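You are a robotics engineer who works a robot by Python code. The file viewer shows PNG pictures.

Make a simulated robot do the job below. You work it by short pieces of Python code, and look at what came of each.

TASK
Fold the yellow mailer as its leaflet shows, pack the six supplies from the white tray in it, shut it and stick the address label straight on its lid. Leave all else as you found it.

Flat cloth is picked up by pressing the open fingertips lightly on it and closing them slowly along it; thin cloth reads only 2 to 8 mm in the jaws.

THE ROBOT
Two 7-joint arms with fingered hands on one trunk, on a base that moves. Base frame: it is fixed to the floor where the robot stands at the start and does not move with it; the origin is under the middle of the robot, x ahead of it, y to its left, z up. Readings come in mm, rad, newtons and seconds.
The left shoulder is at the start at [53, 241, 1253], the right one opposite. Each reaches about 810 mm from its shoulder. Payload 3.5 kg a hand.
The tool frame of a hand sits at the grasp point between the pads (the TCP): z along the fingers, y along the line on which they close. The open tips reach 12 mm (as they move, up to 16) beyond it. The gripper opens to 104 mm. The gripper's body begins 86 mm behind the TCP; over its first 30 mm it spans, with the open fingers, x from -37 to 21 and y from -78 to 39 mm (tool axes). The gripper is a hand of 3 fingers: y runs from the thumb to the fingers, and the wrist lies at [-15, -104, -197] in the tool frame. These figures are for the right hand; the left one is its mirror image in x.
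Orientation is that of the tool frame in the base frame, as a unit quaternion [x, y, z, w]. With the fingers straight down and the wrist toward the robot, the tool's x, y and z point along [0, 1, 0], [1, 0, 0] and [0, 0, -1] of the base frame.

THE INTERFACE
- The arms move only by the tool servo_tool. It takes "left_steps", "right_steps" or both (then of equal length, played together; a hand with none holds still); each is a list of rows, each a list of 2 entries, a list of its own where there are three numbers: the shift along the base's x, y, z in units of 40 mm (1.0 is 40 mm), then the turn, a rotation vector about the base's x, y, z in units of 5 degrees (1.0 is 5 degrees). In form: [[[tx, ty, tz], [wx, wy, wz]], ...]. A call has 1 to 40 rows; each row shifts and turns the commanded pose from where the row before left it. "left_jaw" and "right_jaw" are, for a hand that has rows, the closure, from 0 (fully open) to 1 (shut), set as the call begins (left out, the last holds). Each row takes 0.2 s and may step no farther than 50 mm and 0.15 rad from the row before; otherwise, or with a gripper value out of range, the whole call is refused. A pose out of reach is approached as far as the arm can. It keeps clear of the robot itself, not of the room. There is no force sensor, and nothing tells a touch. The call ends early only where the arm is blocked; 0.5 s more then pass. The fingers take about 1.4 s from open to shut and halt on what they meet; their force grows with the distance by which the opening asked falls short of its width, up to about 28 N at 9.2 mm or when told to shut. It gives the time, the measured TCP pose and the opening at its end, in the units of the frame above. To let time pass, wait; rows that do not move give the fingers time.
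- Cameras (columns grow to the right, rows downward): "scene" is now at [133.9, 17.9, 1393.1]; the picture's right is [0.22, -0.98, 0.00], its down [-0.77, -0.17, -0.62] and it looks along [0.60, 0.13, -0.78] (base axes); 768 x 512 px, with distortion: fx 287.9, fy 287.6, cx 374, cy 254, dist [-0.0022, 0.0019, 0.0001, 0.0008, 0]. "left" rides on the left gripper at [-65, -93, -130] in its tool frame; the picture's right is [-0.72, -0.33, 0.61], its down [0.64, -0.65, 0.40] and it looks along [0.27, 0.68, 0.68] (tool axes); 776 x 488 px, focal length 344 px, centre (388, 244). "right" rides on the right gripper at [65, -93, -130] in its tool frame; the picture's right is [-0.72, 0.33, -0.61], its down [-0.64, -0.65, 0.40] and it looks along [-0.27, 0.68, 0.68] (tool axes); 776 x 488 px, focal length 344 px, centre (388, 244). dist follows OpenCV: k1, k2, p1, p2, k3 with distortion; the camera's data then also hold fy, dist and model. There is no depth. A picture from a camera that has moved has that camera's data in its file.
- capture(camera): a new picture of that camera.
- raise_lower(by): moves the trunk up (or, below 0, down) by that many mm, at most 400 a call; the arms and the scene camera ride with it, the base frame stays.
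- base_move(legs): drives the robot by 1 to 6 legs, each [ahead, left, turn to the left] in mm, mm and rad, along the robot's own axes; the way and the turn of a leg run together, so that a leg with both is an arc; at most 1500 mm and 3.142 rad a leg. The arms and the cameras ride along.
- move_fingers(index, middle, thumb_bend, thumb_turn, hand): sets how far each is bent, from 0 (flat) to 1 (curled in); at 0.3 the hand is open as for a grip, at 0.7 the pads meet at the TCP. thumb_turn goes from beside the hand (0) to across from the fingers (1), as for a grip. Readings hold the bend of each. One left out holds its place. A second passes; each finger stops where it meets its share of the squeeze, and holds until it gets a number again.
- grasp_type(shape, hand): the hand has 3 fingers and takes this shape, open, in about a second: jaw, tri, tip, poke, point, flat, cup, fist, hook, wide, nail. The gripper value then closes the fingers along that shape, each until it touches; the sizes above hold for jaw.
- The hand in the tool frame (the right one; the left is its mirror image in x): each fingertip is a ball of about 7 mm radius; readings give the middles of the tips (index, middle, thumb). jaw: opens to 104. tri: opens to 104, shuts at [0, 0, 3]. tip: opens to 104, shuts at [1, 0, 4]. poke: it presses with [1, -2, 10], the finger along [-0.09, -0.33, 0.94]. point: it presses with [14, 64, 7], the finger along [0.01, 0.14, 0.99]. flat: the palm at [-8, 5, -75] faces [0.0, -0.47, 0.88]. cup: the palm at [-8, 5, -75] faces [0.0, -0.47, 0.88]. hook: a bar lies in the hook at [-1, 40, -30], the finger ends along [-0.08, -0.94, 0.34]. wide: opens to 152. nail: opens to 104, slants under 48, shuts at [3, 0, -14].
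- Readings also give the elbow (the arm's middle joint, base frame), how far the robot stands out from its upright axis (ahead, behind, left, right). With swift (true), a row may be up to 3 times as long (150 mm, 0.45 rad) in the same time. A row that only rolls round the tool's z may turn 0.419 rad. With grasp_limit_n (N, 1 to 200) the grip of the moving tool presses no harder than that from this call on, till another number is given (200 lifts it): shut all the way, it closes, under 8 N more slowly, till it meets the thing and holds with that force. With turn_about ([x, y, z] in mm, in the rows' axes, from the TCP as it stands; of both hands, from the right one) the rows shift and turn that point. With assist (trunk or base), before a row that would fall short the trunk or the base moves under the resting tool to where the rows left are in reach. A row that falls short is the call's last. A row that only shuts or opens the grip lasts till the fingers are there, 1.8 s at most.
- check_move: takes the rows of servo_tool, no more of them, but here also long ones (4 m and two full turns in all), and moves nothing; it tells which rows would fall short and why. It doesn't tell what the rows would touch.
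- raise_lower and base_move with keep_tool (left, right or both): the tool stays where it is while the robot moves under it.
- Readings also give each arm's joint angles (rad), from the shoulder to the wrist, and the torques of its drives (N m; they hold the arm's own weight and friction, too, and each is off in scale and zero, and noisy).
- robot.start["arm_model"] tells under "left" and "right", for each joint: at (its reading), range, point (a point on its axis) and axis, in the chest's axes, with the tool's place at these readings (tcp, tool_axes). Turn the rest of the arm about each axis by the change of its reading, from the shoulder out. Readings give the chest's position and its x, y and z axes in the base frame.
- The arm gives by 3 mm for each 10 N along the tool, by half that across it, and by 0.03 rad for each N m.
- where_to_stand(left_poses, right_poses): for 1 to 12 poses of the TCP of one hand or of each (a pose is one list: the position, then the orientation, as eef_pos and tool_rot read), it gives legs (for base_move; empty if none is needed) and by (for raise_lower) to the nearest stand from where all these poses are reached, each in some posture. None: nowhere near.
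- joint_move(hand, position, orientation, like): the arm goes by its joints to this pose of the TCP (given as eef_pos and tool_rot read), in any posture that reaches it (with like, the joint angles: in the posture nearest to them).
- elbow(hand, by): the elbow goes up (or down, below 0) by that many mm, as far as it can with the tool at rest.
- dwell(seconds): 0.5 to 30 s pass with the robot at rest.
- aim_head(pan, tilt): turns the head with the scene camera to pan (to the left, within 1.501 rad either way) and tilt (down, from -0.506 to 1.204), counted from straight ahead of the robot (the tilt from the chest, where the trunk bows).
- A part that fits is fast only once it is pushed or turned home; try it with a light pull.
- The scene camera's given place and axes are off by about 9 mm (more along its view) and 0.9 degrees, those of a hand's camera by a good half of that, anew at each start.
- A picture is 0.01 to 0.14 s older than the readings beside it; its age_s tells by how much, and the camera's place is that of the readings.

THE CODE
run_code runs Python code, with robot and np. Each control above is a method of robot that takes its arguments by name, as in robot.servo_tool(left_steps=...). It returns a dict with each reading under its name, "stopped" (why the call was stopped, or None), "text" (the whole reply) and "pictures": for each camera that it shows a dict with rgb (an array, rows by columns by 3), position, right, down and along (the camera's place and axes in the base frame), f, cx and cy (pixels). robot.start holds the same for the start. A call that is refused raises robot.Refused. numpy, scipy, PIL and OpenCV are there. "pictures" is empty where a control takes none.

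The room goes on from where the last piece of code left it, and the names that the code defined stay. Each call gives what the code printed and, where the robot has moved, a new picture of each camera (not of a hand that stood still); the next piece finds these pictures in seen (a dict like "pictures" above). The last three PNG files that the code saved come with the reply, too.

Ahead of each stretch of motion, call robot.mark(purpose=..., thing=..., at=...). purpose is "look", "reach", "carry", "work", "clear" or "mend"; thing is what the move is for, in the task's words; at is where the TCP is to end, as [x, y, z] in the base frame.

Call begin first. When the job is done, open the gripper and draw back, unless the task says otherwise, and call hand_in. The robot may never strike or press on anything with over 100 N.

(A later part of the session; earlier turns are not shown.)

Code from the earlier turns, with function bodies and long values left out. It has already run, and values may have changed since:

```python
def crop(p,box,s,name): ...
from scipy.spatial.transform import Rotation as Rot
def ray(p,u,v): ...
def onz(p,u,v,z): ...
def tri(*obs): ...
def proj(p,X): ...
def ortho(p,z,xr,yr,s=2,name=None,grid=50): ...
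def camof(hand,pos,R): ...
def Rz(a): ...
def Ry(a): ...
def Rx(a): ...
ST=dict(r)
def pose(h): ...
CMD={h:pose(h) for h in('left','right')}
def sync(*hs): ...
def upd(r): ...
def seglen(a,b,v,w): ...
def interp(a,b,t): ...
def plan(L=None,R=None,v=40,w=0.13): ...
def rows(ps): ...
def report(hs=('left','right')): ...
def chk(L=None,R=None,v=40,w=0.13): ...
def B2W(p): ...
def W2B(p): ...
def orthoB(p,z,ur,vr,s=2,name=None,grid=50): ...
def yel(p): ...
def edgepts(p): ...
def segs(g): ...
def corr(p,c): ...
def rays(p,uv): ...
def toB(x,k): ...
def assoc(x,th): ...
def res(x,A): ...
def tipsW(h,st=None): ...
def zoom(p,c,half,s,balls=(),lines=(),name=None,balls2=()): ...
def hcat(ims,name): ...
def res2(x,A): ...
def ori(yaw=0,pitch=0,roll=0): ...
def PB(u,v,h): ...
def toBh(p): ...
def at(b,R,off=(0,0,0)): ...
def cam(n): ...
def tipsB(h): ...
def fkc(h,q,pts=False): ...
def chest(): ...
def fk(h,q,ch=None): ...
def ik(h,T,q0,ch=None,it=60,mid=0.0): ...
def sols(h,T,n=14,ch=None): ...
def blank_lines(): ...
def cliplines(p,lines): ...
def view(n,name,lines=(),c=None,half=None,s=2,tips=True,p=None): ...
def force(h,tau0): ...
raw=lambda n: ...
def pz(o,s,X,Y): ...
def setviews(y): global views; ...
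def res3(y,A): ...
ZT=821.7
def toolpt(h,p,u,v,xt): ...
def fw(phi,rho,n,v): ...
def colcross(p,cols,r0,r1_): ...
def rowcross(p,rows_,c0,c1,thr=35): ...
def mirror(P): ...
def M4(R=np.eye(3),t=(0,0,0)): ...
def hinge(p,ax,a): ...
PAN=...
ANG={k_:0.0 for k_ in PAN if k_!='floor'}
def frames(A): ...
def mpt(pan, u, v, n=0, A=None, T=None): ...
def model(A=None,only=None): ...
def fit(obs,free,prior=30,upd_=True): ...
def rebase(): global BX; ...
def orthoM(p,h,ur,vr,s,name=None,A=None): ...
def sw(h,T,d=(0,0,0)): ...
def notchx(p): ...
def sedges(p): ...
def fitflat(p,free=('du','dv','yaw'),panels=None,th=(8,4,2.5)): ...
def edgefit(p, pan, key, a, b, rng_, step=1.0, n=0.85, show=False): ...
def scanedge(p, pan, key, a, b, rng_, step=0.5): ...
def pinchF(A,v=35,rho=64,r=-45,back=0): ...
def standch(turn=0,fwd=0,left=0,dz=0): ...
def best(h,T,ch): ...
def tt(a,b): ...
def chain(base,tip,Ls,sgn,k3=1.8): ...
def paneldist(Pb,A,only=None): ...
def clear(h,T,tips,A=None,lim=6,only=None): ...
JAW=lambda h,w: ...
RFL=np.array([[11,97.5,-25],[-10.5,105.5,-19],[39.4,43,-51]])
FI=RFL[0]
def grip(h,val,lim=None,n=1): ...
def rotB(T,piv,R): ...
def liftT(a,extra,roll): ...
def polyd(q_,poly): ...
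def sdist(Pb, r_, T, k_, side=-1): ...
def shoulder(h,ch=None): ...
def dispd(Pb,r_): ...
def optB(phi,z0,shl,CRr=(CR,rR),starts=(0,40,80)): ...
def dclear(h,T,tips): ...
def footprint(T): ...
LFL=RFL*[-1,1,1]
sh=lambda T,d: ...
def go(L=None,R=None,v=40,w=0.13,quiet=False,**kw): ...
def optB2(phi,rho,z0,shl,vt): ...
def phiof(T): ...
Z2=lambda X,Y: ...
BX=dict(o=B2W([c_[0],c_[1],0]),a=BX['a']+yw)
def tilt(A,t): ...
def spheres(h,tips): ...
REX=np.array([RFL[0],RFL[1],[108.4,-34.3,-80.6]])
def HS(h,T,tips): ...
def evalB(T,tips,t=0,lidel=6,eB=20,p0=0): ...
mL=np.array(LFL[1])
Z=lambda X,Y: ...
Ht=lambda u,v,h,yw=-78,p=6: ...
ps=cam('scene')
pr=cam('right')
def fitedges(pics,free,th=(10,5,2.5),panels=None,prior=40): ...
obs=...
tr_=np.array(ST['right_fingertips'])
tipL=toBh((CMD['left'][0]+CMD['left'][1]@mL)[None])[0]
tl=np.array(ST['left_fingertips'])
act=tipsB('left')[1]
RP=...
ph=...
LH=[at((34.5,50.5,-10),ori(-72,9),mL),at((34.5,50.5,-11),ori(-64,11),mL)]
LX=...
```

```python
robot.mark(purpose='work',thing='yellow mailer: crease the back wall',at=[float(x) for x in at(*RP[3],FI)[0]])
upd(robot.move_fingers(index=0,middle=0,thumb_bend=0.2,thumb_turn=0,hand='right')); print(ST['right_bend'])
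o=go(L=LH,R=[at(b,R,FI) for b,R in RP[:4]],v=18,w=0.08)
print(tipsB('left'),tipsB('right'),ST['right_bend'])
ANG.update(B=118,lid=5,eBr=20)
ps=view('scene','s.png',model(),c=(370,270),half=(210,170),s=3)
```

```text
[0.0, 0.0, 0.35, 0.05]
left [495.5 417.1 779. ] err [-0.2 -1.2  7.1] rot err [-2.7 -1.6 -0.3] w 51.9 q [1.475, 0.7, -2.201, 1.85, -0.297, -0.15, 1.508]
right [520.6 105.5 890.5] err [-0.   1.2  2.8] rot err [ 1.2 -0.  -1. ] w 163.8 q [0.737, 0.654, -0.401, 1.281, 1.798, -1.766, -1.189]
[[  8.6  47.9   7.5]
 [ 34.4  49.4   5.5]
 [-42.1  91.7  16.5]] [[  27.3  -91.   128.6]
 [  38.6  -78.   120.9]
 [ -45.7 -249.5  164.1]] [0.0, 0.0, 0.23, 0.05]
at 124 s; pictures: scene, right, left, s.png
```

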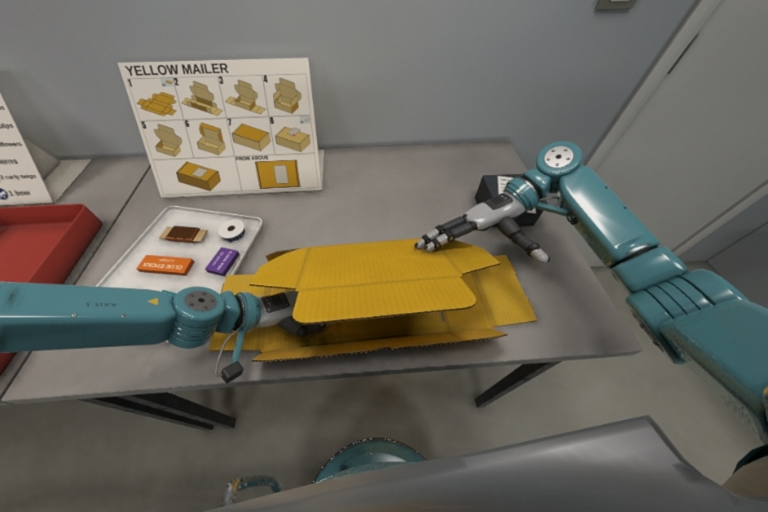

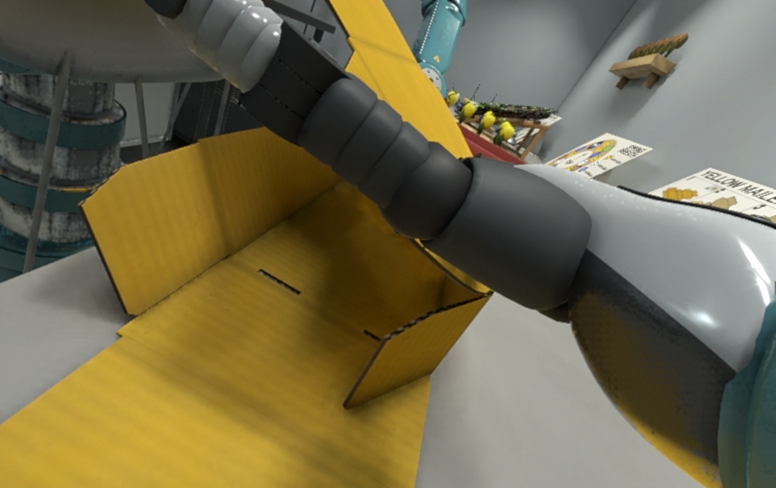

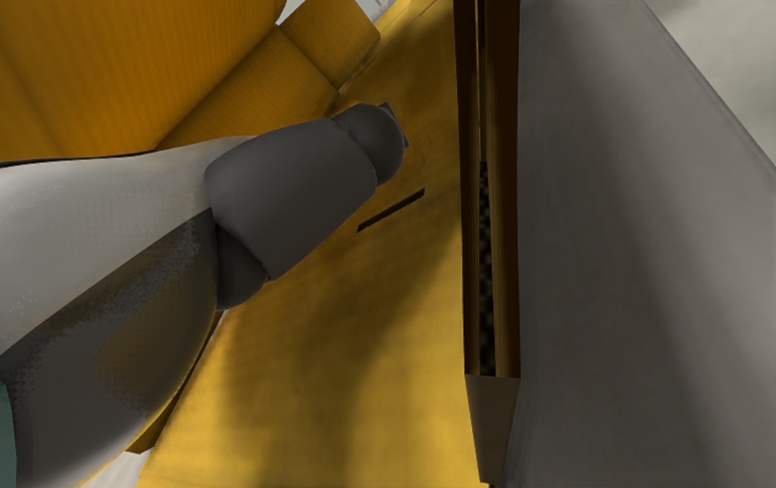

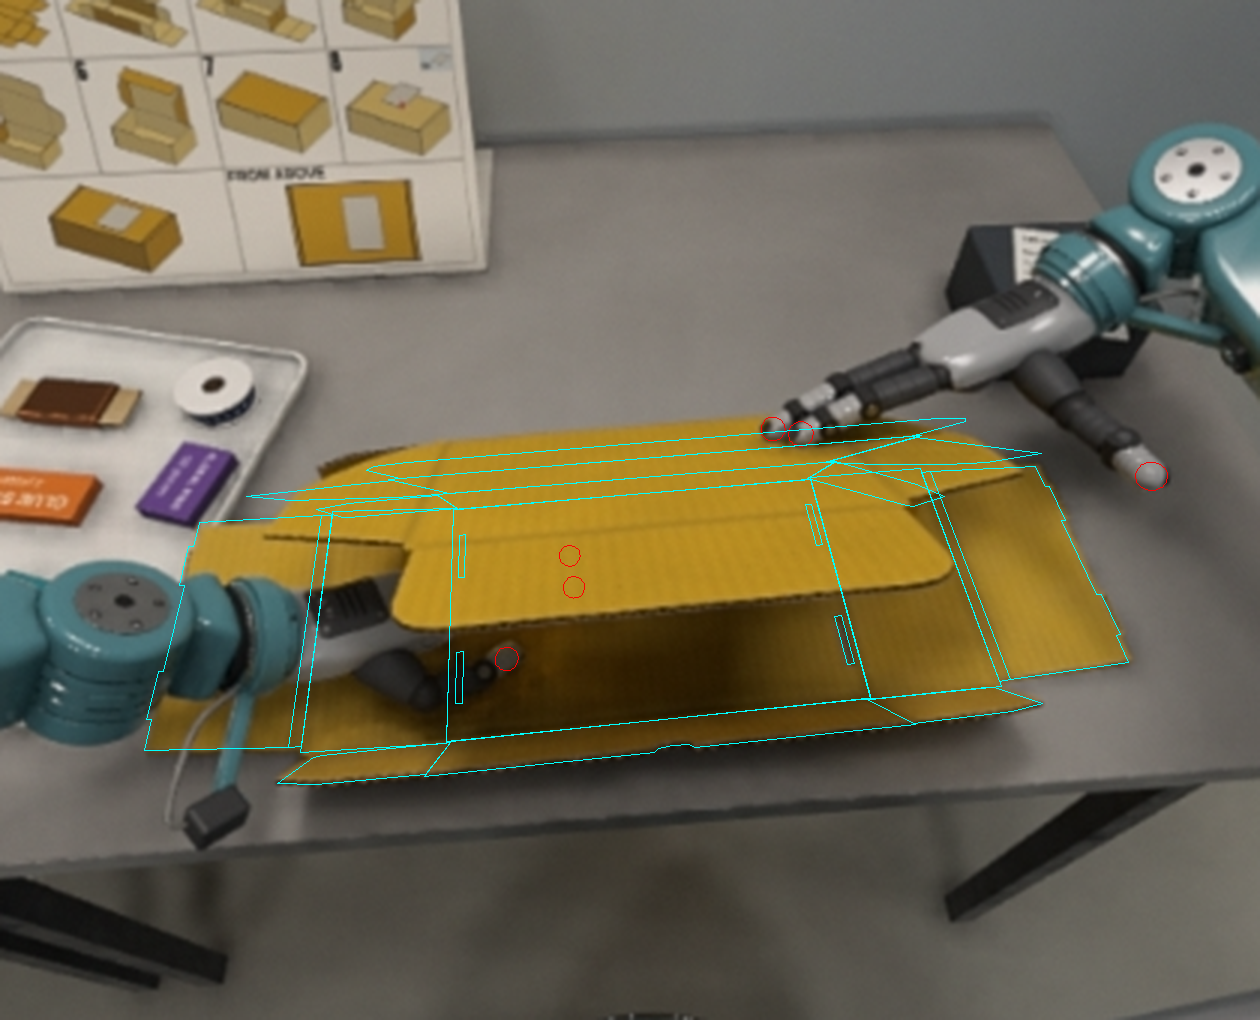

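```python
pr=cam('right'); pl=cam('left')
Z3=lambda X,Y:np.array(pz((160,100),3,X,Y))
obs=[(pr,np.array([344,405.]),('eBr',90,-207)),(pr,np.array([384,339.]),('eBr',149,-208)),(pr,np.array([489,294.]),('eBr',165.5,-128)),(pr,np.array([260,270.]),('floor',-62,-124)),(pr,np.array([299,292.]),('floor',-27.5,-124)),
(pr,np.array([117,333.]),('Sr',-86,-215)),(pr,np.array([81,204.]),('eFr',-149,-208)),
(ps,Z3(263,537),('Wl',300,193.5)),(ps,Z3(1025,467),('Wr',300,-193.5)),(ps,Z3(408,548),('lid',332,120)),(ps,Z3(425,630),('tuck',409,96)),(ps,Z3(915,587),('tuck',409,-96)),(ps,Z3(318,468),('eBl',149,208)),
(ps,Z3(145,750),('Il',-79,302)),(ps,Z3(1130,661),('Ir',-79,-302)),(ps,Z3(1035,467),('Ir',79,-302)),(ps,Z3(278,783),('eFl',-149,208)),(ps,Z3(1042,704),('eFr',-149,-208))]
ANG.update(B=103,lid=30,eBr=38)
fit(obs,['du','dv','dh','yaw','tp','tr','B','lid','F','eBr','Sl','Sr','Wr'],prior=30)
view('right','r.png',model(),p=pr); view('left','l.png',model(),p=pl); view('scene','s.png',model(),c=(370,270),half=(210,170),s=3,p=ps)
print(mpt('eBr',88,-204),mpt('floor',85,-131))
```

```text
{'du': -1.1, 'dv': 1.0, 'dh': 0.2, 'yaw': -0.3, 'tp': -0.4, 'tr': -0.4, 'B': 93.2, 'lid': 52.6, 'F': 60.2, 'eBr': 39.5, 'Sl': 6.5, 'Sr': -0.7, 'Wr': -2.2} res [2.5 1.2 3.3 0.3 1.8 1.3 0.2 0.5 0.8 2.5 0.7 1.4 1.  0.6 2.1 0.8 0.9 0.4]
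[  34.34 -184.38    2.14] [  82.63 -129.4     1.88]
at 124 s; pictures: r.png, l.png, s.png
```

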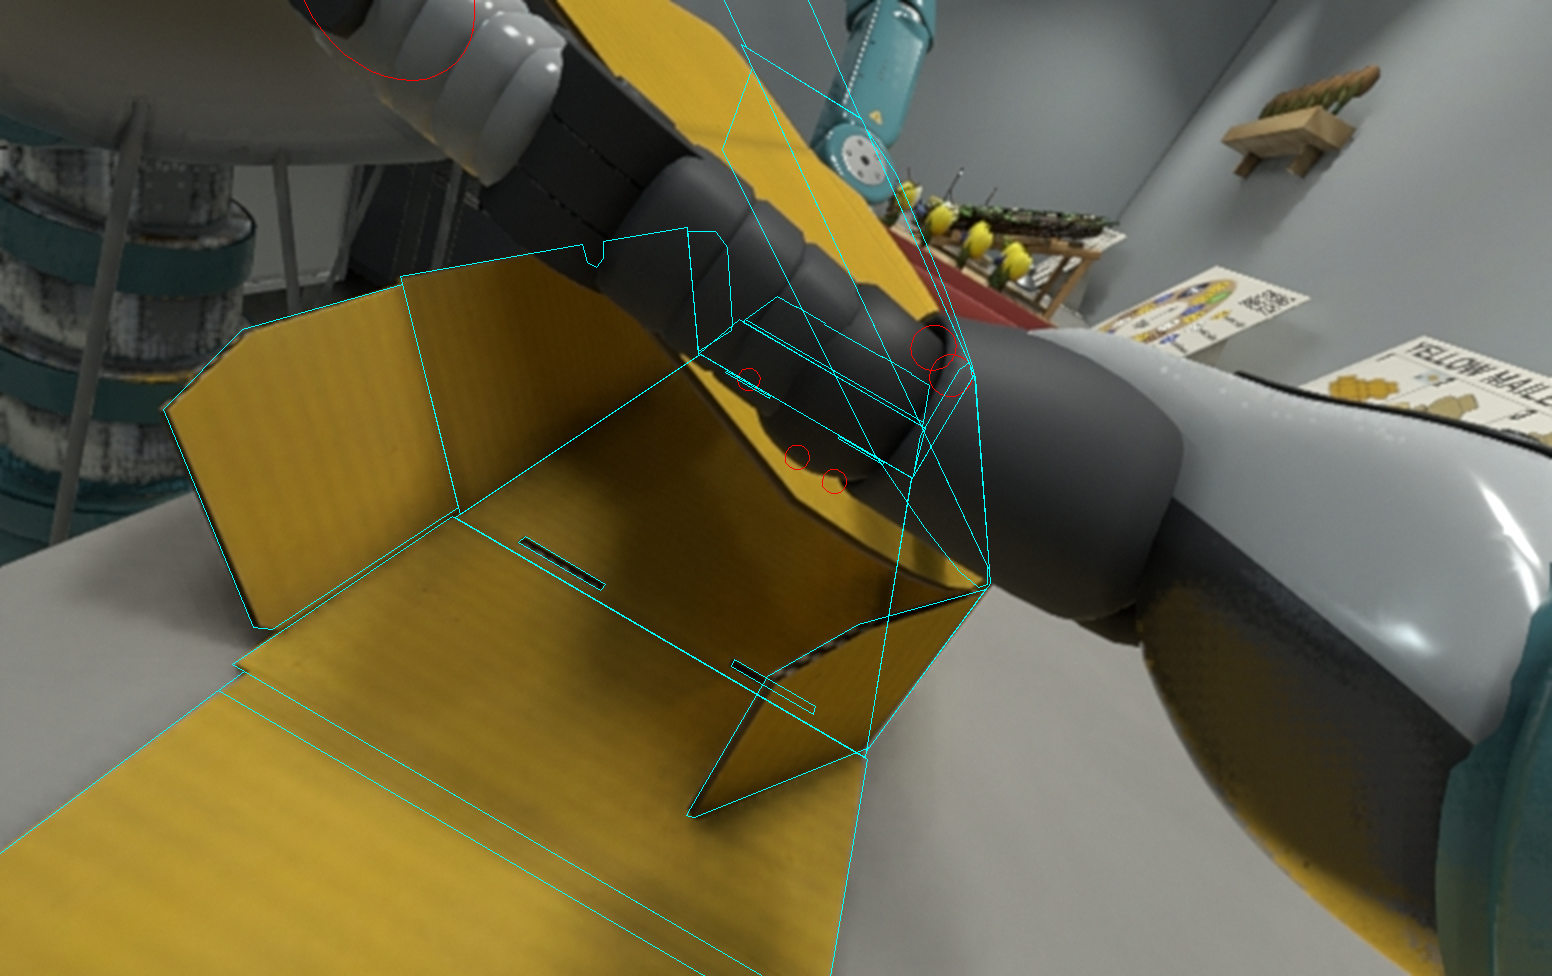

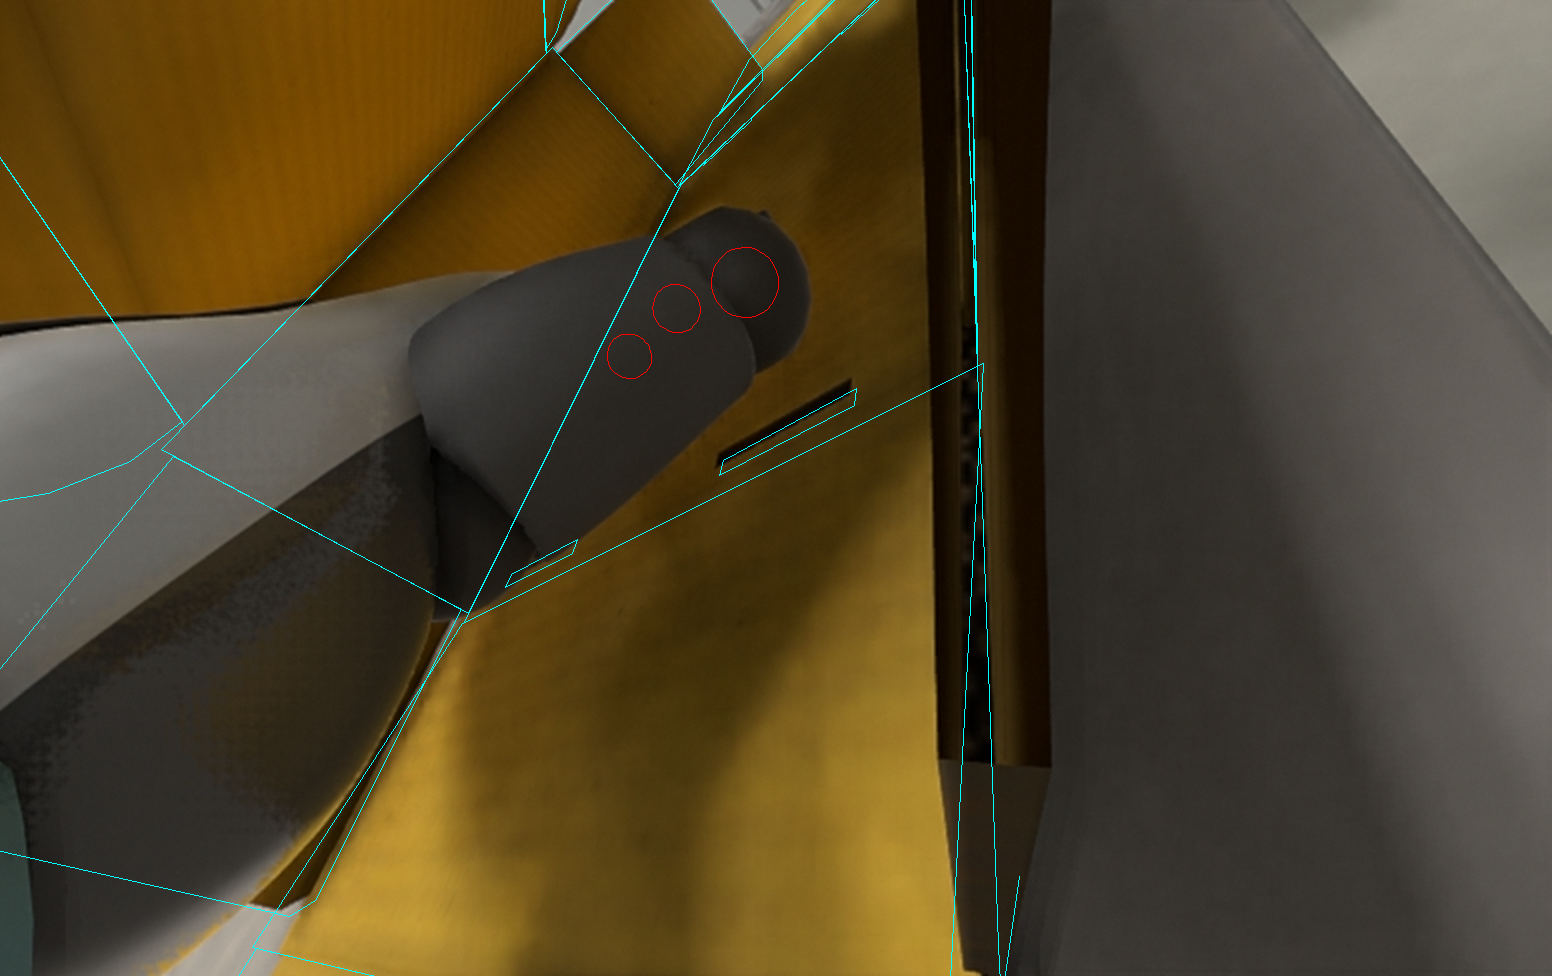

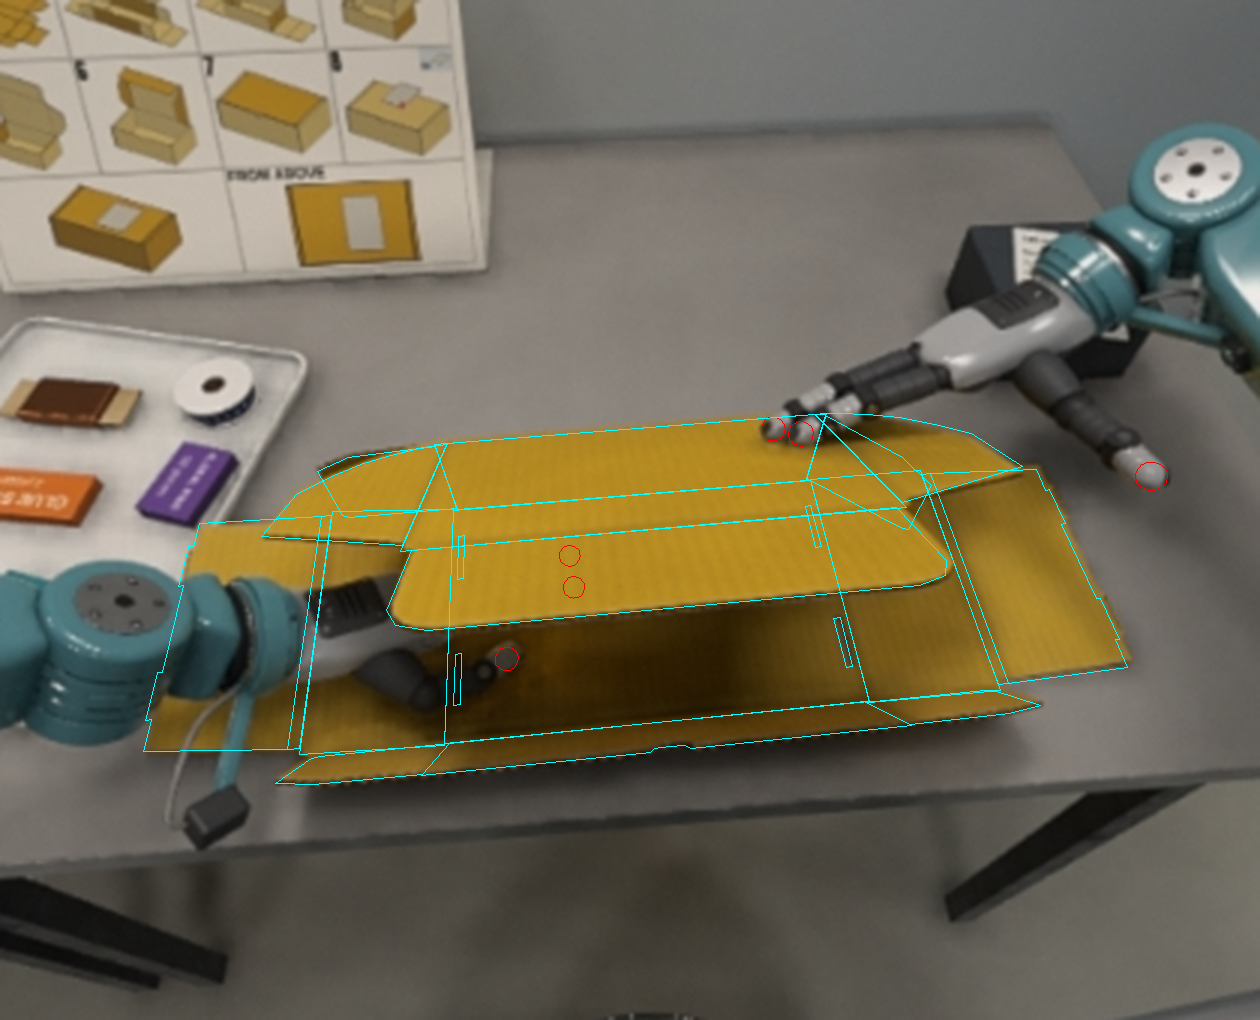

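```python
def rd():
    print(ST['time_s'],'tau',ST['right_joint torques'],'tips',ST['right_fingertips'][:2],'err',((pose('right')[0]-CMD['right'][0])@Rz(BX['a'])).round(1),(Rot.from_matrix(pose('right')[1]@CMD['right'][1].T).as_rotvec()@Rz(BX['a'])).round(3))
rd()
for t in(1,4,15): upd(robot.dwell(seconds=t)); rd()
print(ST['right_bend'],ST['left_bend'])
ps=view('scene','s.png',model(),c=(370,270),half=(210,170),s=3)
```

```text
123.7 tau [9.25, 5.37, 1.95, 3.25, 0.03, -0.92, -0.09] tips [[4.0, 98.6, -29.1], [-10.9, 107.8, -22.0]] err [-0.1  1.2  2.8] [ 0.02  0.   -0.02]
125.2 tau [9.61, 5.42, 2.62, 3.02, 0.18, -0.76, -0.08] tips [[14.9, 91.0, -18.3], [-1.2, 99.6, -14.2]] err [1.  2.1 1.8] [ 0.02 -0.   -0.01]
129.3 tau [10.64, 5.01, 3.02, 2.69, 0.23, -0.23, -0.02] tips [[6.1, 98.1, -27.0], [-10.4, 108.1, -21.4]] err [-0.5  1.7  1.1] [ 0.01 -0.   -0.01]
144.5 tau [10.48, 5.13, 2.74, 3.04, 0.11, -0.43, 0.04] tips [[9.4, 96.3, -24.9], [-10.4, 104.9, -20.2]] err [-0.1  2.   0.8] [ 0.02 -0.   -0.01]
[0.0, 0.01, 0.23, 0.05] [0.0, 0.0, 0.97, 0.04]
at 145 s; pictures: scene, s.png
```

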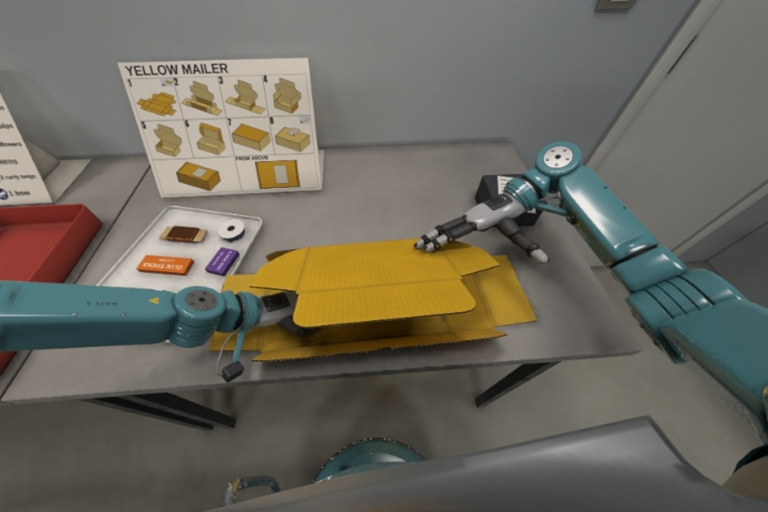

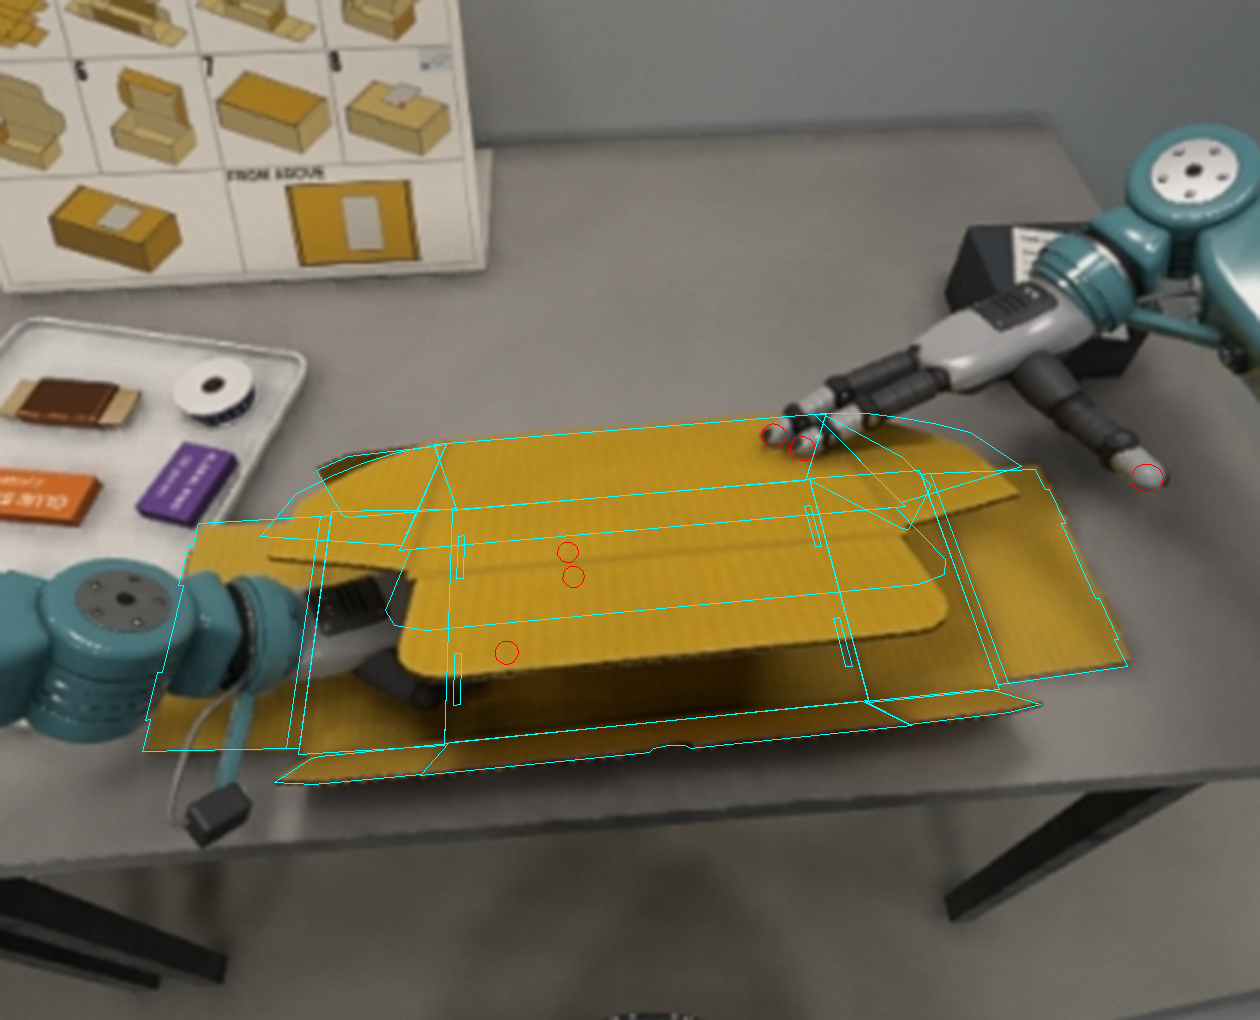

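```python
robot.mark(purpose='clear',thing='yellow mailer: let the back wall spring back',at=[float(x) for x in at((110,-100,150),ori(93,30),FI)[0]])
o=go(R=[at((50,-95,150),ori(96,24,10),FI),at((110,-100,150),ori(93,30),FI)],v=18,w=0.08)
print(tipsB('right'))
ps=view('scene','s.png',model(),c=(370,250),half=(210,170),s=3)
```

```text
right [618.8 104.7 900.2] err [-0.1  2.1 -1.1] rot err [ 0.6  0.  -0.2] w 162.2 q [0.897, 0.532, -0.312, 0.901, 1.78, -1.669, -1.564]
[[ 112.   -98.1  158.4]
 [ 130.9  -87.5  148.2]
 [  21.  -247.8  133. ]]
at 147 s; pictures: scene, right, s.png
```

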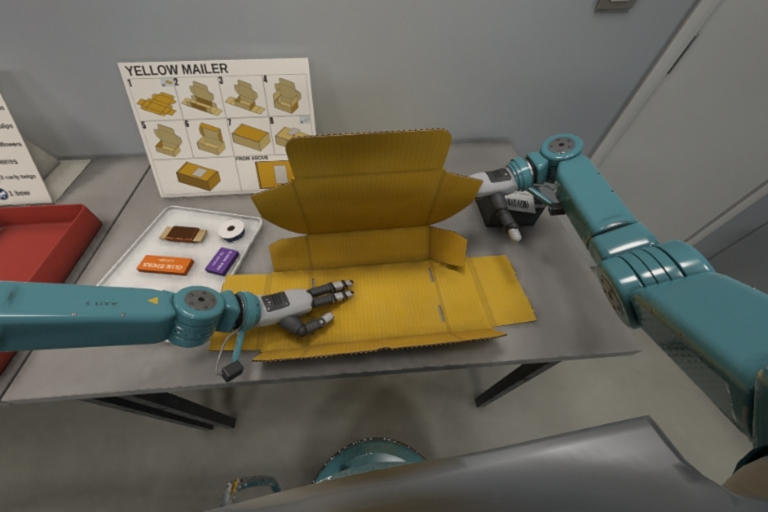

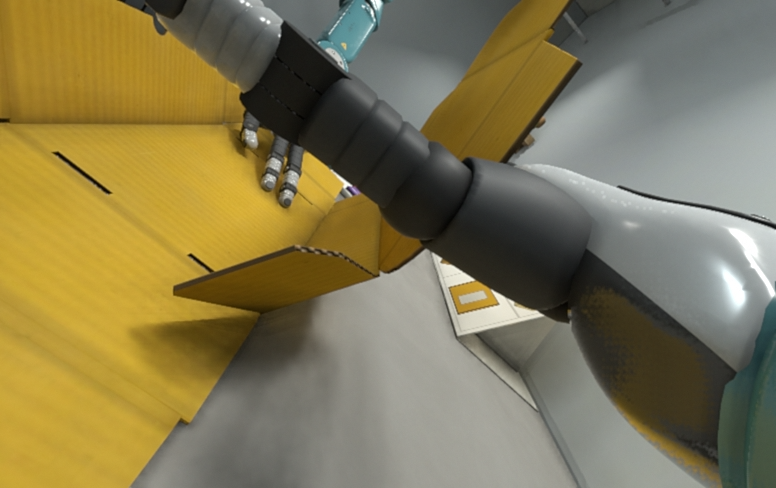

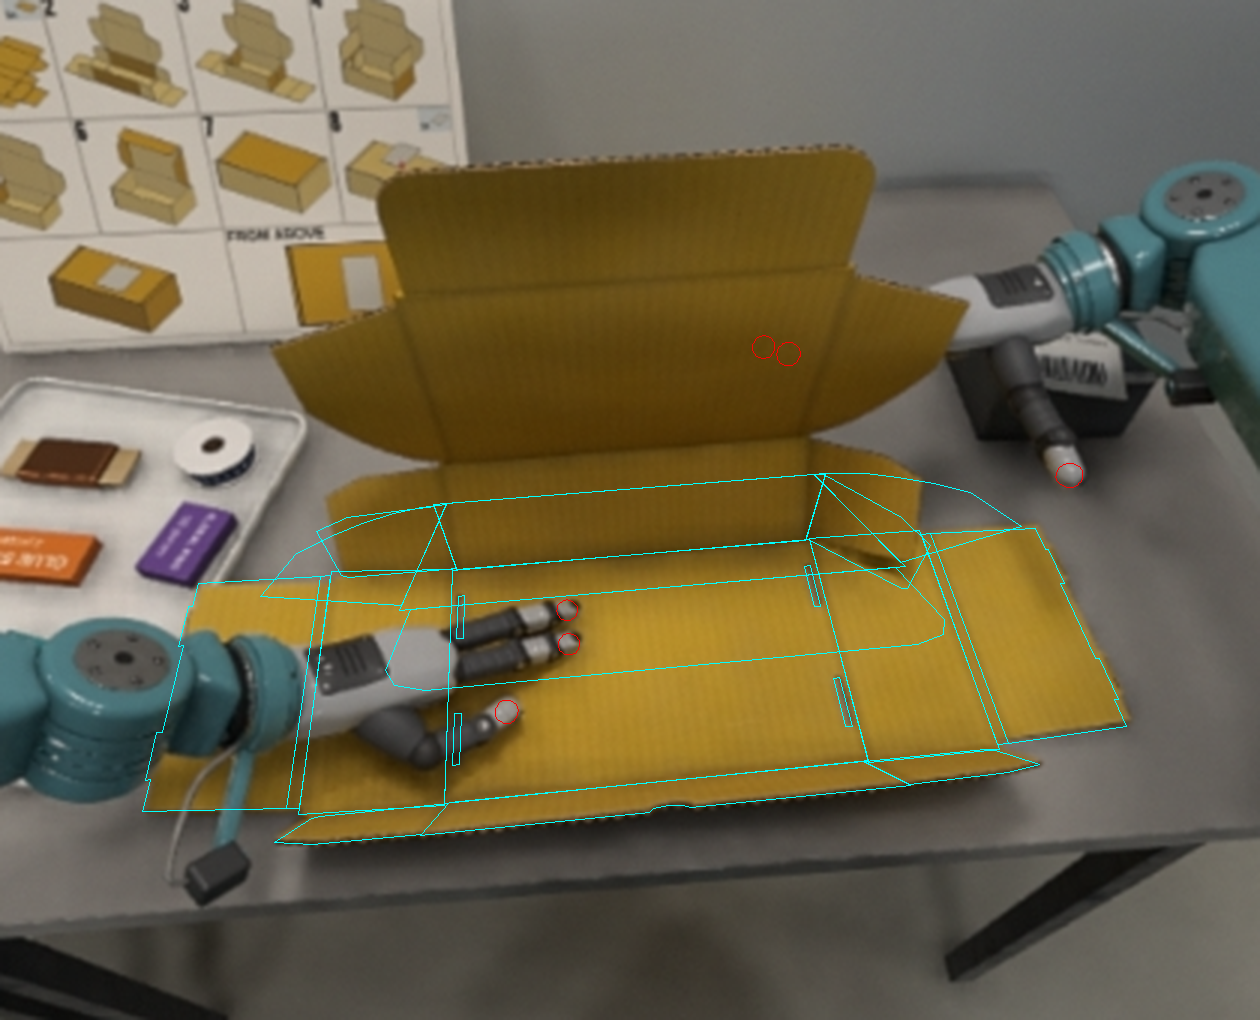

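```python
pr=cam('right'); Z3=lambda X,Y:np.array(pz((160,80),3,X,Y))
obs=[(pr,np.array([174,290.]),('eBr',90,-207)),(pr,np.array([296,248.]),('eBr',149,-208)),(pr,np.array([380,274.]),('eBr',165.5,-128)),(pr,np.array([53,152.]),('floor',-62,-124)),(pr,np.array([110,192.]),('floor',-27.5,-124)),(pr,np.array([190,423.]),('Sr',86,-215)),(pr,np.array([580,63.]),('Wr',300,-193.5)),
(ps,Z3(272,349),('Wl',300,193.5)),(ps,Z3(968,299),('Wr',300,-193.5)),(ps,Z3(396,293),('lid',332,120)),(ps,Z3(852,267),('lid',332,-120)),(ps,Z3(326,496),('eBl',149,208)),(ps,Z3(440,464),('lid',168,120)),
(ps,Z3(143,810),('Il',-79,302)),(ps,Z3(1130,721),('Ir',-79,-302)),(ps,Z3(1037,527),('Ir',79,-302)),(ps,Z3(278,843),('eFl',-149,208)),(ps,Z3(1042,764),('eFr',-149,-208))]
ANG.update(B=68,lid=30,dh=0,tp=0,tr=0,Sr=0)
fit(obs,['du','dv','yaw','B','lid','F','eBr','Sl','Wr'],prior=30)
def thumbchain(b,t):
    ang=np.radians(np.interp(b,[0,0.3,0.7,1],[-38,-17.4,11,42])); r=np.interp(b,[0,0.3,0.7,0.85,1],[106.9,106.9,104.9,100,92])
    base=np.array([0,-28,-100.]); tip=base+[0,r*np.sin(ang),r*np.cos(ang)]; tip[0]=np.interp(b,[0.7,1],[0,-3.5])
    c=np.array(chain(base,tip,(46,37,24),-1,2.2)); a=np.array([0,0.915,0.40]); a/=np.linalg.norm(a); m=np.array([0,-a[2],a[1]]); c0=np.array([7.1,0,0])-76*m
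    return (c-c0)@Rot.from_rotvec(a*np.radians((1-t)*89.5)).as_matrix().T+c0
for b,t in[(0.23,0.05),(1,0.04),(0.12,0.16),(0.3,1),(0.7,0.1),(0.85,0.3),(1,0.5)]: print(b,t,thumbchain(b,t).round().tolist())
def thsph(T,b,t,h='right'):
    c=thumbchain(b,t)*[1 if h=='right' else -1,1,1]; C=[];r=[]
    for j,(ra,rb) in enumerate(((17,13),(11,10),(9,8))):
        for s_ in np.linspace(0,1,4): C.append(c[j]*(1-s_)+c[j+1]*s_); r.append(ra*(1-s_)+rb*s_)
    return toBh(T[0]+np.array(C)@T[1].T),np.array(r)
def earloc(P,A,k='eBr'):
    Mi=np.linalg.inv(frames(dict(A,**{k:0}))[k]); q=P@Mi[:3,:3].T+Mi[:3,3]; s=np.sign(PAN[k][0][1])
    w=s*q[:,1]-127; return np.c_[np.abs(q[:,0])-84.3,np.hypot(w,q[:,2]-0.85),np.degrees(np.arctan2(q[:,2]-0.85,w))]
for b0,R in[((108,-92,72),ori(90,22)),((98,-88,72),ori(88,20))]:
    T=at((b0[0]-12,b0[1],b0[2]),R,FI); ph=evalB(at(b0,R,FI),REX,0,0,30,50)[0]; A=dict(ANG,B=ph,lid=26)
    print('B',ph,clear('right',T,REX,A,lim=8),dclear('right',T,REX),sw('right',T)[0])
    for b,t in[(0.2,0.05),(0.4,0.1),(0.55,0.1),(0.7,0.15),(0.8,0.2),(0.9,0.3),(1,0.4),(1,0.6)]:
        P,r=thsph(T,b,t); D=paneldist(P,A); print(b,t,'tip rho,dist,angle',earloc(P,A)[-1].round(),'ip',earloc(P,A)[8].round(),'kn',earloc(P,A)[4].round(),{k_:round(float((d-r).min()),1) for k_,d in D.items() if (d-r).min()<10})
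```

```text
{'du': -1.6, 'dv': 0.5, 'yaw': 0.1, 'B': 63.2, 'lid': 36.3, 'F': 60.0, 'eBr': 39.1, 'Sl': 7.3, 'Wr': 2.0} res [1.9 3.4 5.5 2.  3.6 0.3 2.7 0.9 0.8 0.9 0.6 1.3 3.6 1.  0.8 0.8 0.7 0.5]
0.23 0.05 [[2.0, -32.0, -90.0], [48.0, -35.0, -86.0], [85.0, -35.0, -83.0], [109.0, -34.0, -80.0]]
1 0.04 [[2.0, -32.0, -90.0], [39.0, -9.0, -75.0], [50.0, 22.0, -59.0], [40.0, 42.0, -51.0]]
0.12 0.16 [[1.0, -32.0, -91.0], [45.0, -43.0, -83.0], [81.0, -50.0, -76.0], [104.0, -53.0, -70.0]]
0.3 1 [[0.0, -28.0, -100.0], [0.0, -44.0, -57.0], [0.0, -54.0, -21.0], [0.0, -60.0, 2.0]]
0.7 0.1 [[2.0, -32.0, -90.0], [43.0, -19.0, -77.0], [73.0, -0.0, -63.0], [87.0, 17.0, -53.0]]
0.85 0.3 [[-0.0, -31.0, -92.0], [35.0, -18.0, -65.0], [54.0, 5.0, -44.0], [56.0, 26.0, -33.0]]
1 0.5 [[-1.0, -31.0, -94.0], [24.0, -17.0, -58.0], [31.0, 12.0, -36.0], [23.0, 34.0, -34.0]]
B 81.0 {'B': ('idx3', -7.7), 'lid': ('idx2', -8.1), 'eBr': ('idx2', 5.0), 'Wr': ('idx2', -6.2)} ('wrist', 24.9) 533
0.2 0.05 tip rho,dist,angle [ 59. 147.  40.] ip [ 65. 134.  33.] kn [ 74. 119.  18.] {}
0.4 0.1 tip rho,dist,angle [ 52. 124.  46.] ip [ 59. 117.  36.] kn [ 71. 110.  18.] {}
0.55 0.1 tip rho,dist,angle [ 54. 107.  51.] ip [ 60. 105.  38.] kn [ 71. 104.  19.] {}
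0.7 0.15 tip rho,dist,angle [51. 87. 54.] ip [57. 91. 39.] kn [69. 97. 18.] {'eBr': 0.4}
0.8 0.2 tip rho,dist,angle [50. 66. 54.] ip [54. 79. 37.] kn [67. 94. 16.] {'eBr': -8.5}
0.9 0.3 tip rho,dist,angle [51. 45. 46.] ip [51. 65. 32.] kn [63. 89. 13.] {'eBr': -8.1}
1 0.4 tip rho,dist,angle [57. 30. 26.] ip [51. 53. 23.] kn [61. 85.  9.] {'eBr': -1.8}
1 0.6 tip rho,dist,angle [54. 28.  6.] ip [45. 50.  9.] kn [57. 84.  3.] {'eBr': 6.4}
B 88.5 {'B': ('idx3', -7.7), 'lid': ('idx2', -7.8), 'eBr': ('idx1', 6.3), 'Wr': ('idx1', -4.8)} ('wrist', 36.7) 511
0.2 0.05 tip rho,dist,angle [ 76. 146.  44.] ip [ 79. 132.  36.] kn [ 83. 115.  21.] {}
0.4 0.1 tip rho,dist,angle [ 67. 124.  50.] ip [ 72. 116.  40.] kn [ 79. 107.  22.] {}
0.55 0.1 tip rho,dist,angle [ 67. 107.  55.] ip [ 72. 104.  43.] kn [ 79. 101.  22.] {}
0.7 0.15 tip rho,dist,angle [62. 88. 59.] ip [67. 90. 44.] kn [76. 94. 22.] {'eBr': 1.7}
0.8 0.2 tip rho,dist,angle [59. 68. 60.] ip [63. 78. 43.] kn [73. 91. 21.] {'eBr': -5.1}
0.9 0.3 tip rho,dist,angle [57. 46. 55.] ip [57. 65. 39.] kn [69. 86. 18.] {'eBr': -10.6}
1 0.4 tip rho,dist,angle [60. 29. 37.] ip [56. 52. 31.] kn [66. 82. 14.] {'eBr': -8.0}
1 0.6 tip rho,dist,angle [55. 25. 18.] ip [49. 48. 18.] kn [61. 81.  8.] {'eBr': 0.1}
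at 147 s; pictures: none, as the robot has not moved
```

```python
def wallpt(th,rho,v,n=8.5):
    t=np.radians(th); return (84.3+ANG['du']+rho*np.cos(t)+n*np.sin(t), v, 0.85+rho*np.sin(t)-n*np.cos(t))
def earrange(T,b,t,A):
    N,Pb,r_=HS('right',T,RFL); k=np.array([n[:2]!='th' for n in N]); P,r=thsph(T,b,t); out=[]
    for e in np.arange(-10,60,2.):
        d1=(paneldist(Pb[k],dict(A,eBr=e),['eBr'])['eBr']-r_[k]).min(); d2=(paneldist(P,dict(A,eBr=e),['eBr'])['eBr']-r).min(); out.append((e,d1,d2))
    return np.array(out)
def show(T,b,t,A,lab=''):
    o=earrange(T,b,t,A); fr=o[(o[:,1]>0)&(o[:,2]>0),0]; P,r=thsph(T,b,t); D=paneldist(P,A)
    N,Pb,r_=HS('right',T,RFL); k=np.array([n[:2]!='th' for n in N]); D2=paneldist(Pb[k],A)
    print(lab,(b,t),'free e',fr[[0,-1]] if len(fr) else None,len(fr),'th',{k_:round(float((d-r).min())) for k_,d in D.items() if (d-r).min()<10},'tip',earloc(P,A)[-1].round(),'fing',{k_:round(float((d-r_[k]).min())) for k_,d in D2.items() if (d-r_[k]).min()<6},dclear('right',T,RFL),sw('right',T)[0])
A=dict(ANG,B=65,lid=29)
for lab,b0,R,b,t in[('a',(125,-102,100),ori(88,26),.2,.05),('b',(127,-104,68),ori(78,21),.2,.05),('c',(133,-108,56),ori(58,20),.2,.05),('c',(133,-108,56),ori(58,20),.6,.1),('c',(133,-108,56),ori(58,20),.8,.2),('c',(133,-108,56),ori(58,20),.9,.25),('c',(133,-108,56),ori(58,20),1,.3)]:
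    show(at(b0,R,FI),b,t,A,lab)
for th,yw,dl,vv in[(75,72,4,-108),(85,85,9,-108),(95,94,11,-108),(105,96,12,-108)]:
    for t in(0.3,0.45):
        T=at(wallpt(th,68,vv,8.5-dl+max(0,90-yw)*0.33),ori(yw,20),FI); show(T,1,t,dict(ANG,B=th,lid=29,eBr=8),str(th))
```

```text
a (0.2, 0.05) free e [-10.  58.] 35 th {} tip [ 57. 151.  38.] fing {'lid': 0, 'Wr': -1} ('wrist', 38.3) 551
b (0.2, 0.05) free e [-10.  58.] 35 th {} tip [ 30. 145.  46.] fing {'B': -1, 'lid': -2, 'eBr': 5, 'Wr': -9} ('wrist', 26.3) 517
c (0.2, 0.05) free e None 0 th {} tip [ 10. 137.  67.] fing {'B': -6, 'lid': 1, 'eBr': -5, 'Wr': -8} ('palm', 54.4) 450
c (0.6, 0.1) free e None 0 th {} tip [18. 90. 77.] fing {'B': -6, 'lid': 1, 'eBr': -5, 'Wr': -8} ('palm', 54.4) 450
c (0.8, 0.2) free e None 0 th {'eBr': 0} tip [24. 55. 75.] fing {'B': -6, 'lid': 1, 'eBr': -5, 'Wr': -8} ('palm', 54.4) 450
c (0.9, 0.25) free e None 0 th {'eBr': -7} tip [33. 39. 65.] fing {'B': -6, 'lid': 1, 'eBr': -5, 'Wr': -8} ('palm', 54.4) 450
c (1, 0.3) free e None 0 th {'eBr': -10} tip [43. 31. 42.] fing {'B': -6, 'lid': 1, 'eBr': -5, 'Wr': -8} ('palm', 54.4) 450
75 (1, 0.3) free e None 0 th {} tip [51. 43. 37.] fing {'B': -6, 'lid': -4, 'eBr': -5, 'Wr': -9} ('palm', 44.7) 481
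75 (1, 0.45) free e None 0 th {'eBr': 5} tip [48. 41. 27.] fing {'B': -6, 'lid': -4, 'eBr': -5, 'Wr': -9} ('palm', 44.7) 481
85 (1, 0.3) free e None 0 th {} tip [59. 48. 31.] fing {'B': -8, 'lid': -6, 'eBr': -3, 'Wr': -9} ('wrist', 35.3) 511
85 (1, 0.45) free e None 0 th {'eBr': 3} tip [54. 46. 23.] fing {'B': -8, 'lid': -6, 'eBr': -3, 'Wr': -9} ('wrist', 35.3) 511
95 (1, 0.3) free e None 0 th {'eBr': 2} tip [63. 49. 24.] fing {'B': -8, 'lid': -6, 'eBr': -3, 'Wr': -6} ('wrist', 29.8) 530
95 (1, 0.45) free e None 0 th {'eBr': -5} tip [57. 47. 18.] fing {'B': -8, 'lid': -6, 'eBr': -3, 'Wr': -6} ('wrist', 29.8) 530
105 (1, 0.3) free e None 0 th {'eBr': 1} tip [65. 49. 23.] fing {'B': -8, 'lid': -6, 'eBr': -3, 'Wr': -5} ('wrist', 29.5) 527
105 (1, 0.45) free e None 0 th {'eBr': -5} tip [59. 47. 18.] fing {'B': -8, 'lid': -6, 'eBr': -3, 'Wr': -5} ('wrist', 29.5) 527
at 147 s; pictures: none, as the robot has not moved
```

```python
def touchB(th,rho,v,R,e=39):
    A=dict(ANG,B=th,lid=29,eBr=e); F_=frames(A)
    for n in np.arange(30,0,-0.5):
        T=at(wallpt(th,rho,v,n),R,FI); N,Pb,r_=HS('right',T,RFL); k=np.array([x[:3] in('idx','mid') for x in N])
        if (paneldist(Pb[k],A,['B'])['B']-r_[k]).min()<0: break
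    return n
def cmdB(th,rho,v,R,dl): return at(wallpt(th,rho,v,touchB(th,rho,v,R)-dl),R,FI)
for th,rho,v,R,dl,bts in[(70,95,-104,ori(90,26),0,[(.2,.05)]),(72,58,-108,ori(82,24),2,[(.2,.05)]),(75,50,-112,ori(57,25),3,[(.2,.05),(.6,.1),(.8,.15),(.9,.2),(1,.3),(1,.45)]),
        (82,55,-112,ori(72,23),7,[(1,.45)]),(89,62,-112,ori(86,20),10,[(1,.45)]),(97,66,-112,ori(95,18),11,[(1,.45),(1,.6)]),(106,68,-112,ori(96,17),11,[(1,.45),(1,.6)])]:
    T=cmdB(th,rho,v,R,dl)
    for b,t in bts:
        e=39 if th<80 else 22 if th<85 else 8
        A=dict(ANG,B=th,lid=29,eBr=e); P,r=thsph(T,b,t); o=earrange(T,b,t,A); blk=o[o[:,2]<0,0]
        D=paneldist(P,A); N,Pb,r_=HS('right',T,RFL); k=np.array([n[:2]!='th' for n in N]); D2=paneldist(Pb[k],A); f=o[o[:,1]<0,0]
        print(th,(b,t),'thumb blocks e from',blk[:1],'hand blocks up to',f[-1:],'tip',earloc(P,A)[-1].round(),'h',P[-1,2].round(),{k_:round(float((d-r).min())) for k_,d in D.items() if (d-r).min()<10},{k_:round(float((d-r_[k]).min())) for k_,d in D2.items() if (d-r_[k]).min()<10},dclear('right',T,RFL),sw('right',T)[0])
```

```text
70 (0.2, 0.05) thumb blocks e from [] hand blocks up to [] tip [ 54. 152.  36.] h 82.0 {} {'B': 4, 'lid': -2, 'Wr': -1} ('wrist', 28.2) 555
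72 (0.2, 0.05) thumb blocks e from [] hand blocks up to [58.] tip [ 19. 149.  41.] h 49.0 {} {'B': -1, 'lid': 7, 'eBr': -2, 'Wr': 3} ('wrist', 2.8) 536
75 (0.2, 0.05) thumb blocks e from [] hand blocks up to [58.] tip [  3. 145.  68.] h 38.0 {} {'B': -2, 'eBr': -3} ('palm', 65.2) 452
75 (0.6, 0.1) thumb blocks e from [] hand blocks up to [58.] tip [ 9. 97. 77.] h 34.0 {} {'B': -2, 'eBr': -3} ('palm', 65.2) 452
75 (0.8, 0.15) thumb blocks e from [50.] hand blocks up to [58.] tip [15. 65. 77.] h 32.0 {'eBr': 7} {'B': -2, 'eBr': -3} ('palm', 65.2) 452
75 (0.9, 0.2) thumb blocks e from [40.] hand blocks up to [58.] tip [20. 47. 68.] h 31.0 {'eBr': 0} {'B': -2, 'eBr': -3} ('palm', 65.2) 452
75 (1, 0.3) thumb blocks e from [32.] hand blocks up to [58.] tip [25. 36. 45.] h 31.0 {'eBr': -10} {'B': -2, 'eBr': -3} ('palm', 65.2) 452
75 (1, 0.45) thumb blocks e from [20.] hand blocks up to [58.] tip [21. 34. 33.] h 26.0 {'eBr': -10, 'Sr': 8} {'B': -2, 'eBr': -3} ('palm', 65.2) 452
82 (1, 0.45) thumb blocks e from [20.] hand blocks up to [58.] tip [35. 46. 31.] h 39.0 {'eBr': -2} {'B': -7, 'lid': 8, 'eBr': -9, 'Wr': 4} ('wrist', 44.1) 483
89 (1, 0.45) thumb blocks e from [12.] hand blocks up to [58.] tip [50. 50. 22.] h 51.0 {'eBr': 4} {'B': -8, 'lid': 1, 'eBr': -8, 'Wr': -5} ('wrist', 31.7) 513
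97 (1, 0.45) thumb blocks e from [6.] hand blocks up to [58.] tip [57. 51. 15.] h 56.0 {'eBr': -4} {'B': -8, 'lid': -2, 'eBr': -6, 'Wr': -6} ('wrist', 33.5) 528
97 (1, 0.6) thumb blocks e from [-2.] hand blocks up to [58.] tip [53. 49.  8.] h 53.0 {'eBr': -9} {'B': -8, 'lid': -2, 'eBr': -6, 'Wr': -6} ('wrist', 33.5) 528
106 (1, 0.45) thumb blocks e from [4.] hand blocks up to [58.] tip [62. 51. 15.] h 57.0 {'eBr': -5} {'B': -8, 'lid': -3, 'eBr': -6, 'Wr': -4} ('wrist', 38.6) 520
106 (1, 0.6) thumb blocks e from [0.] hand blocks up to [58.] tip [57. 50.  8.] h 53.0 {'eBr': -9} {'B': -8, 'lid': -3, 'eBr': -6, 'Wr': -4} ('wrist', 38.6) 520
at 147 s; pictures: none, as the robot has not moved
```

```python
W=[cmdB(70,100,-102,ori(89,26),-3),cmdB(72,64,-108,ori(77,22),2),cmdB(75,52,-112,ori(57,24),3)]
print([dclear('right',T,REX) for T in W]); o=chk(R=W,v=20,w=0.1)
robot.mark(purpose='mend',thing='yellow mailer: hold the bent back ear flat',at=[float(x) for x in W[-1][0]])
if 'every row' in o['text']:
    o=go(R=W,v=20,w=0.1); print(tipsB('right'))
    ANG.update(B=75,lid=29); pr=view('right','r.png',model(),s=1.5)
```

```text
[('wrist', 31.9), ('wrist', 18.9), ('palm', 64.9)]
every row is in reach
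right fingertips at the last pose, as now bent (base frame): [[617.0, 163.0, 876.0], [638.0, 158.0, 866.0], [449.0, 105.0, 866.0]]
right [575.6  94.  804.6] err [-0.5  1.5 -0.2] rot err [ 0.7 -0.3 -0.4] w 161.8 q [0.216, 0.646, -0.143, 1.585, 1.573, -0.913, -1.126]
[[ 118.4 -113.4   47.8]
 [ 139.2 -115.    44. ]
 [ -44.5 -180.2   44.8]]
at 150 s; pictures: scene, right, r.png
```

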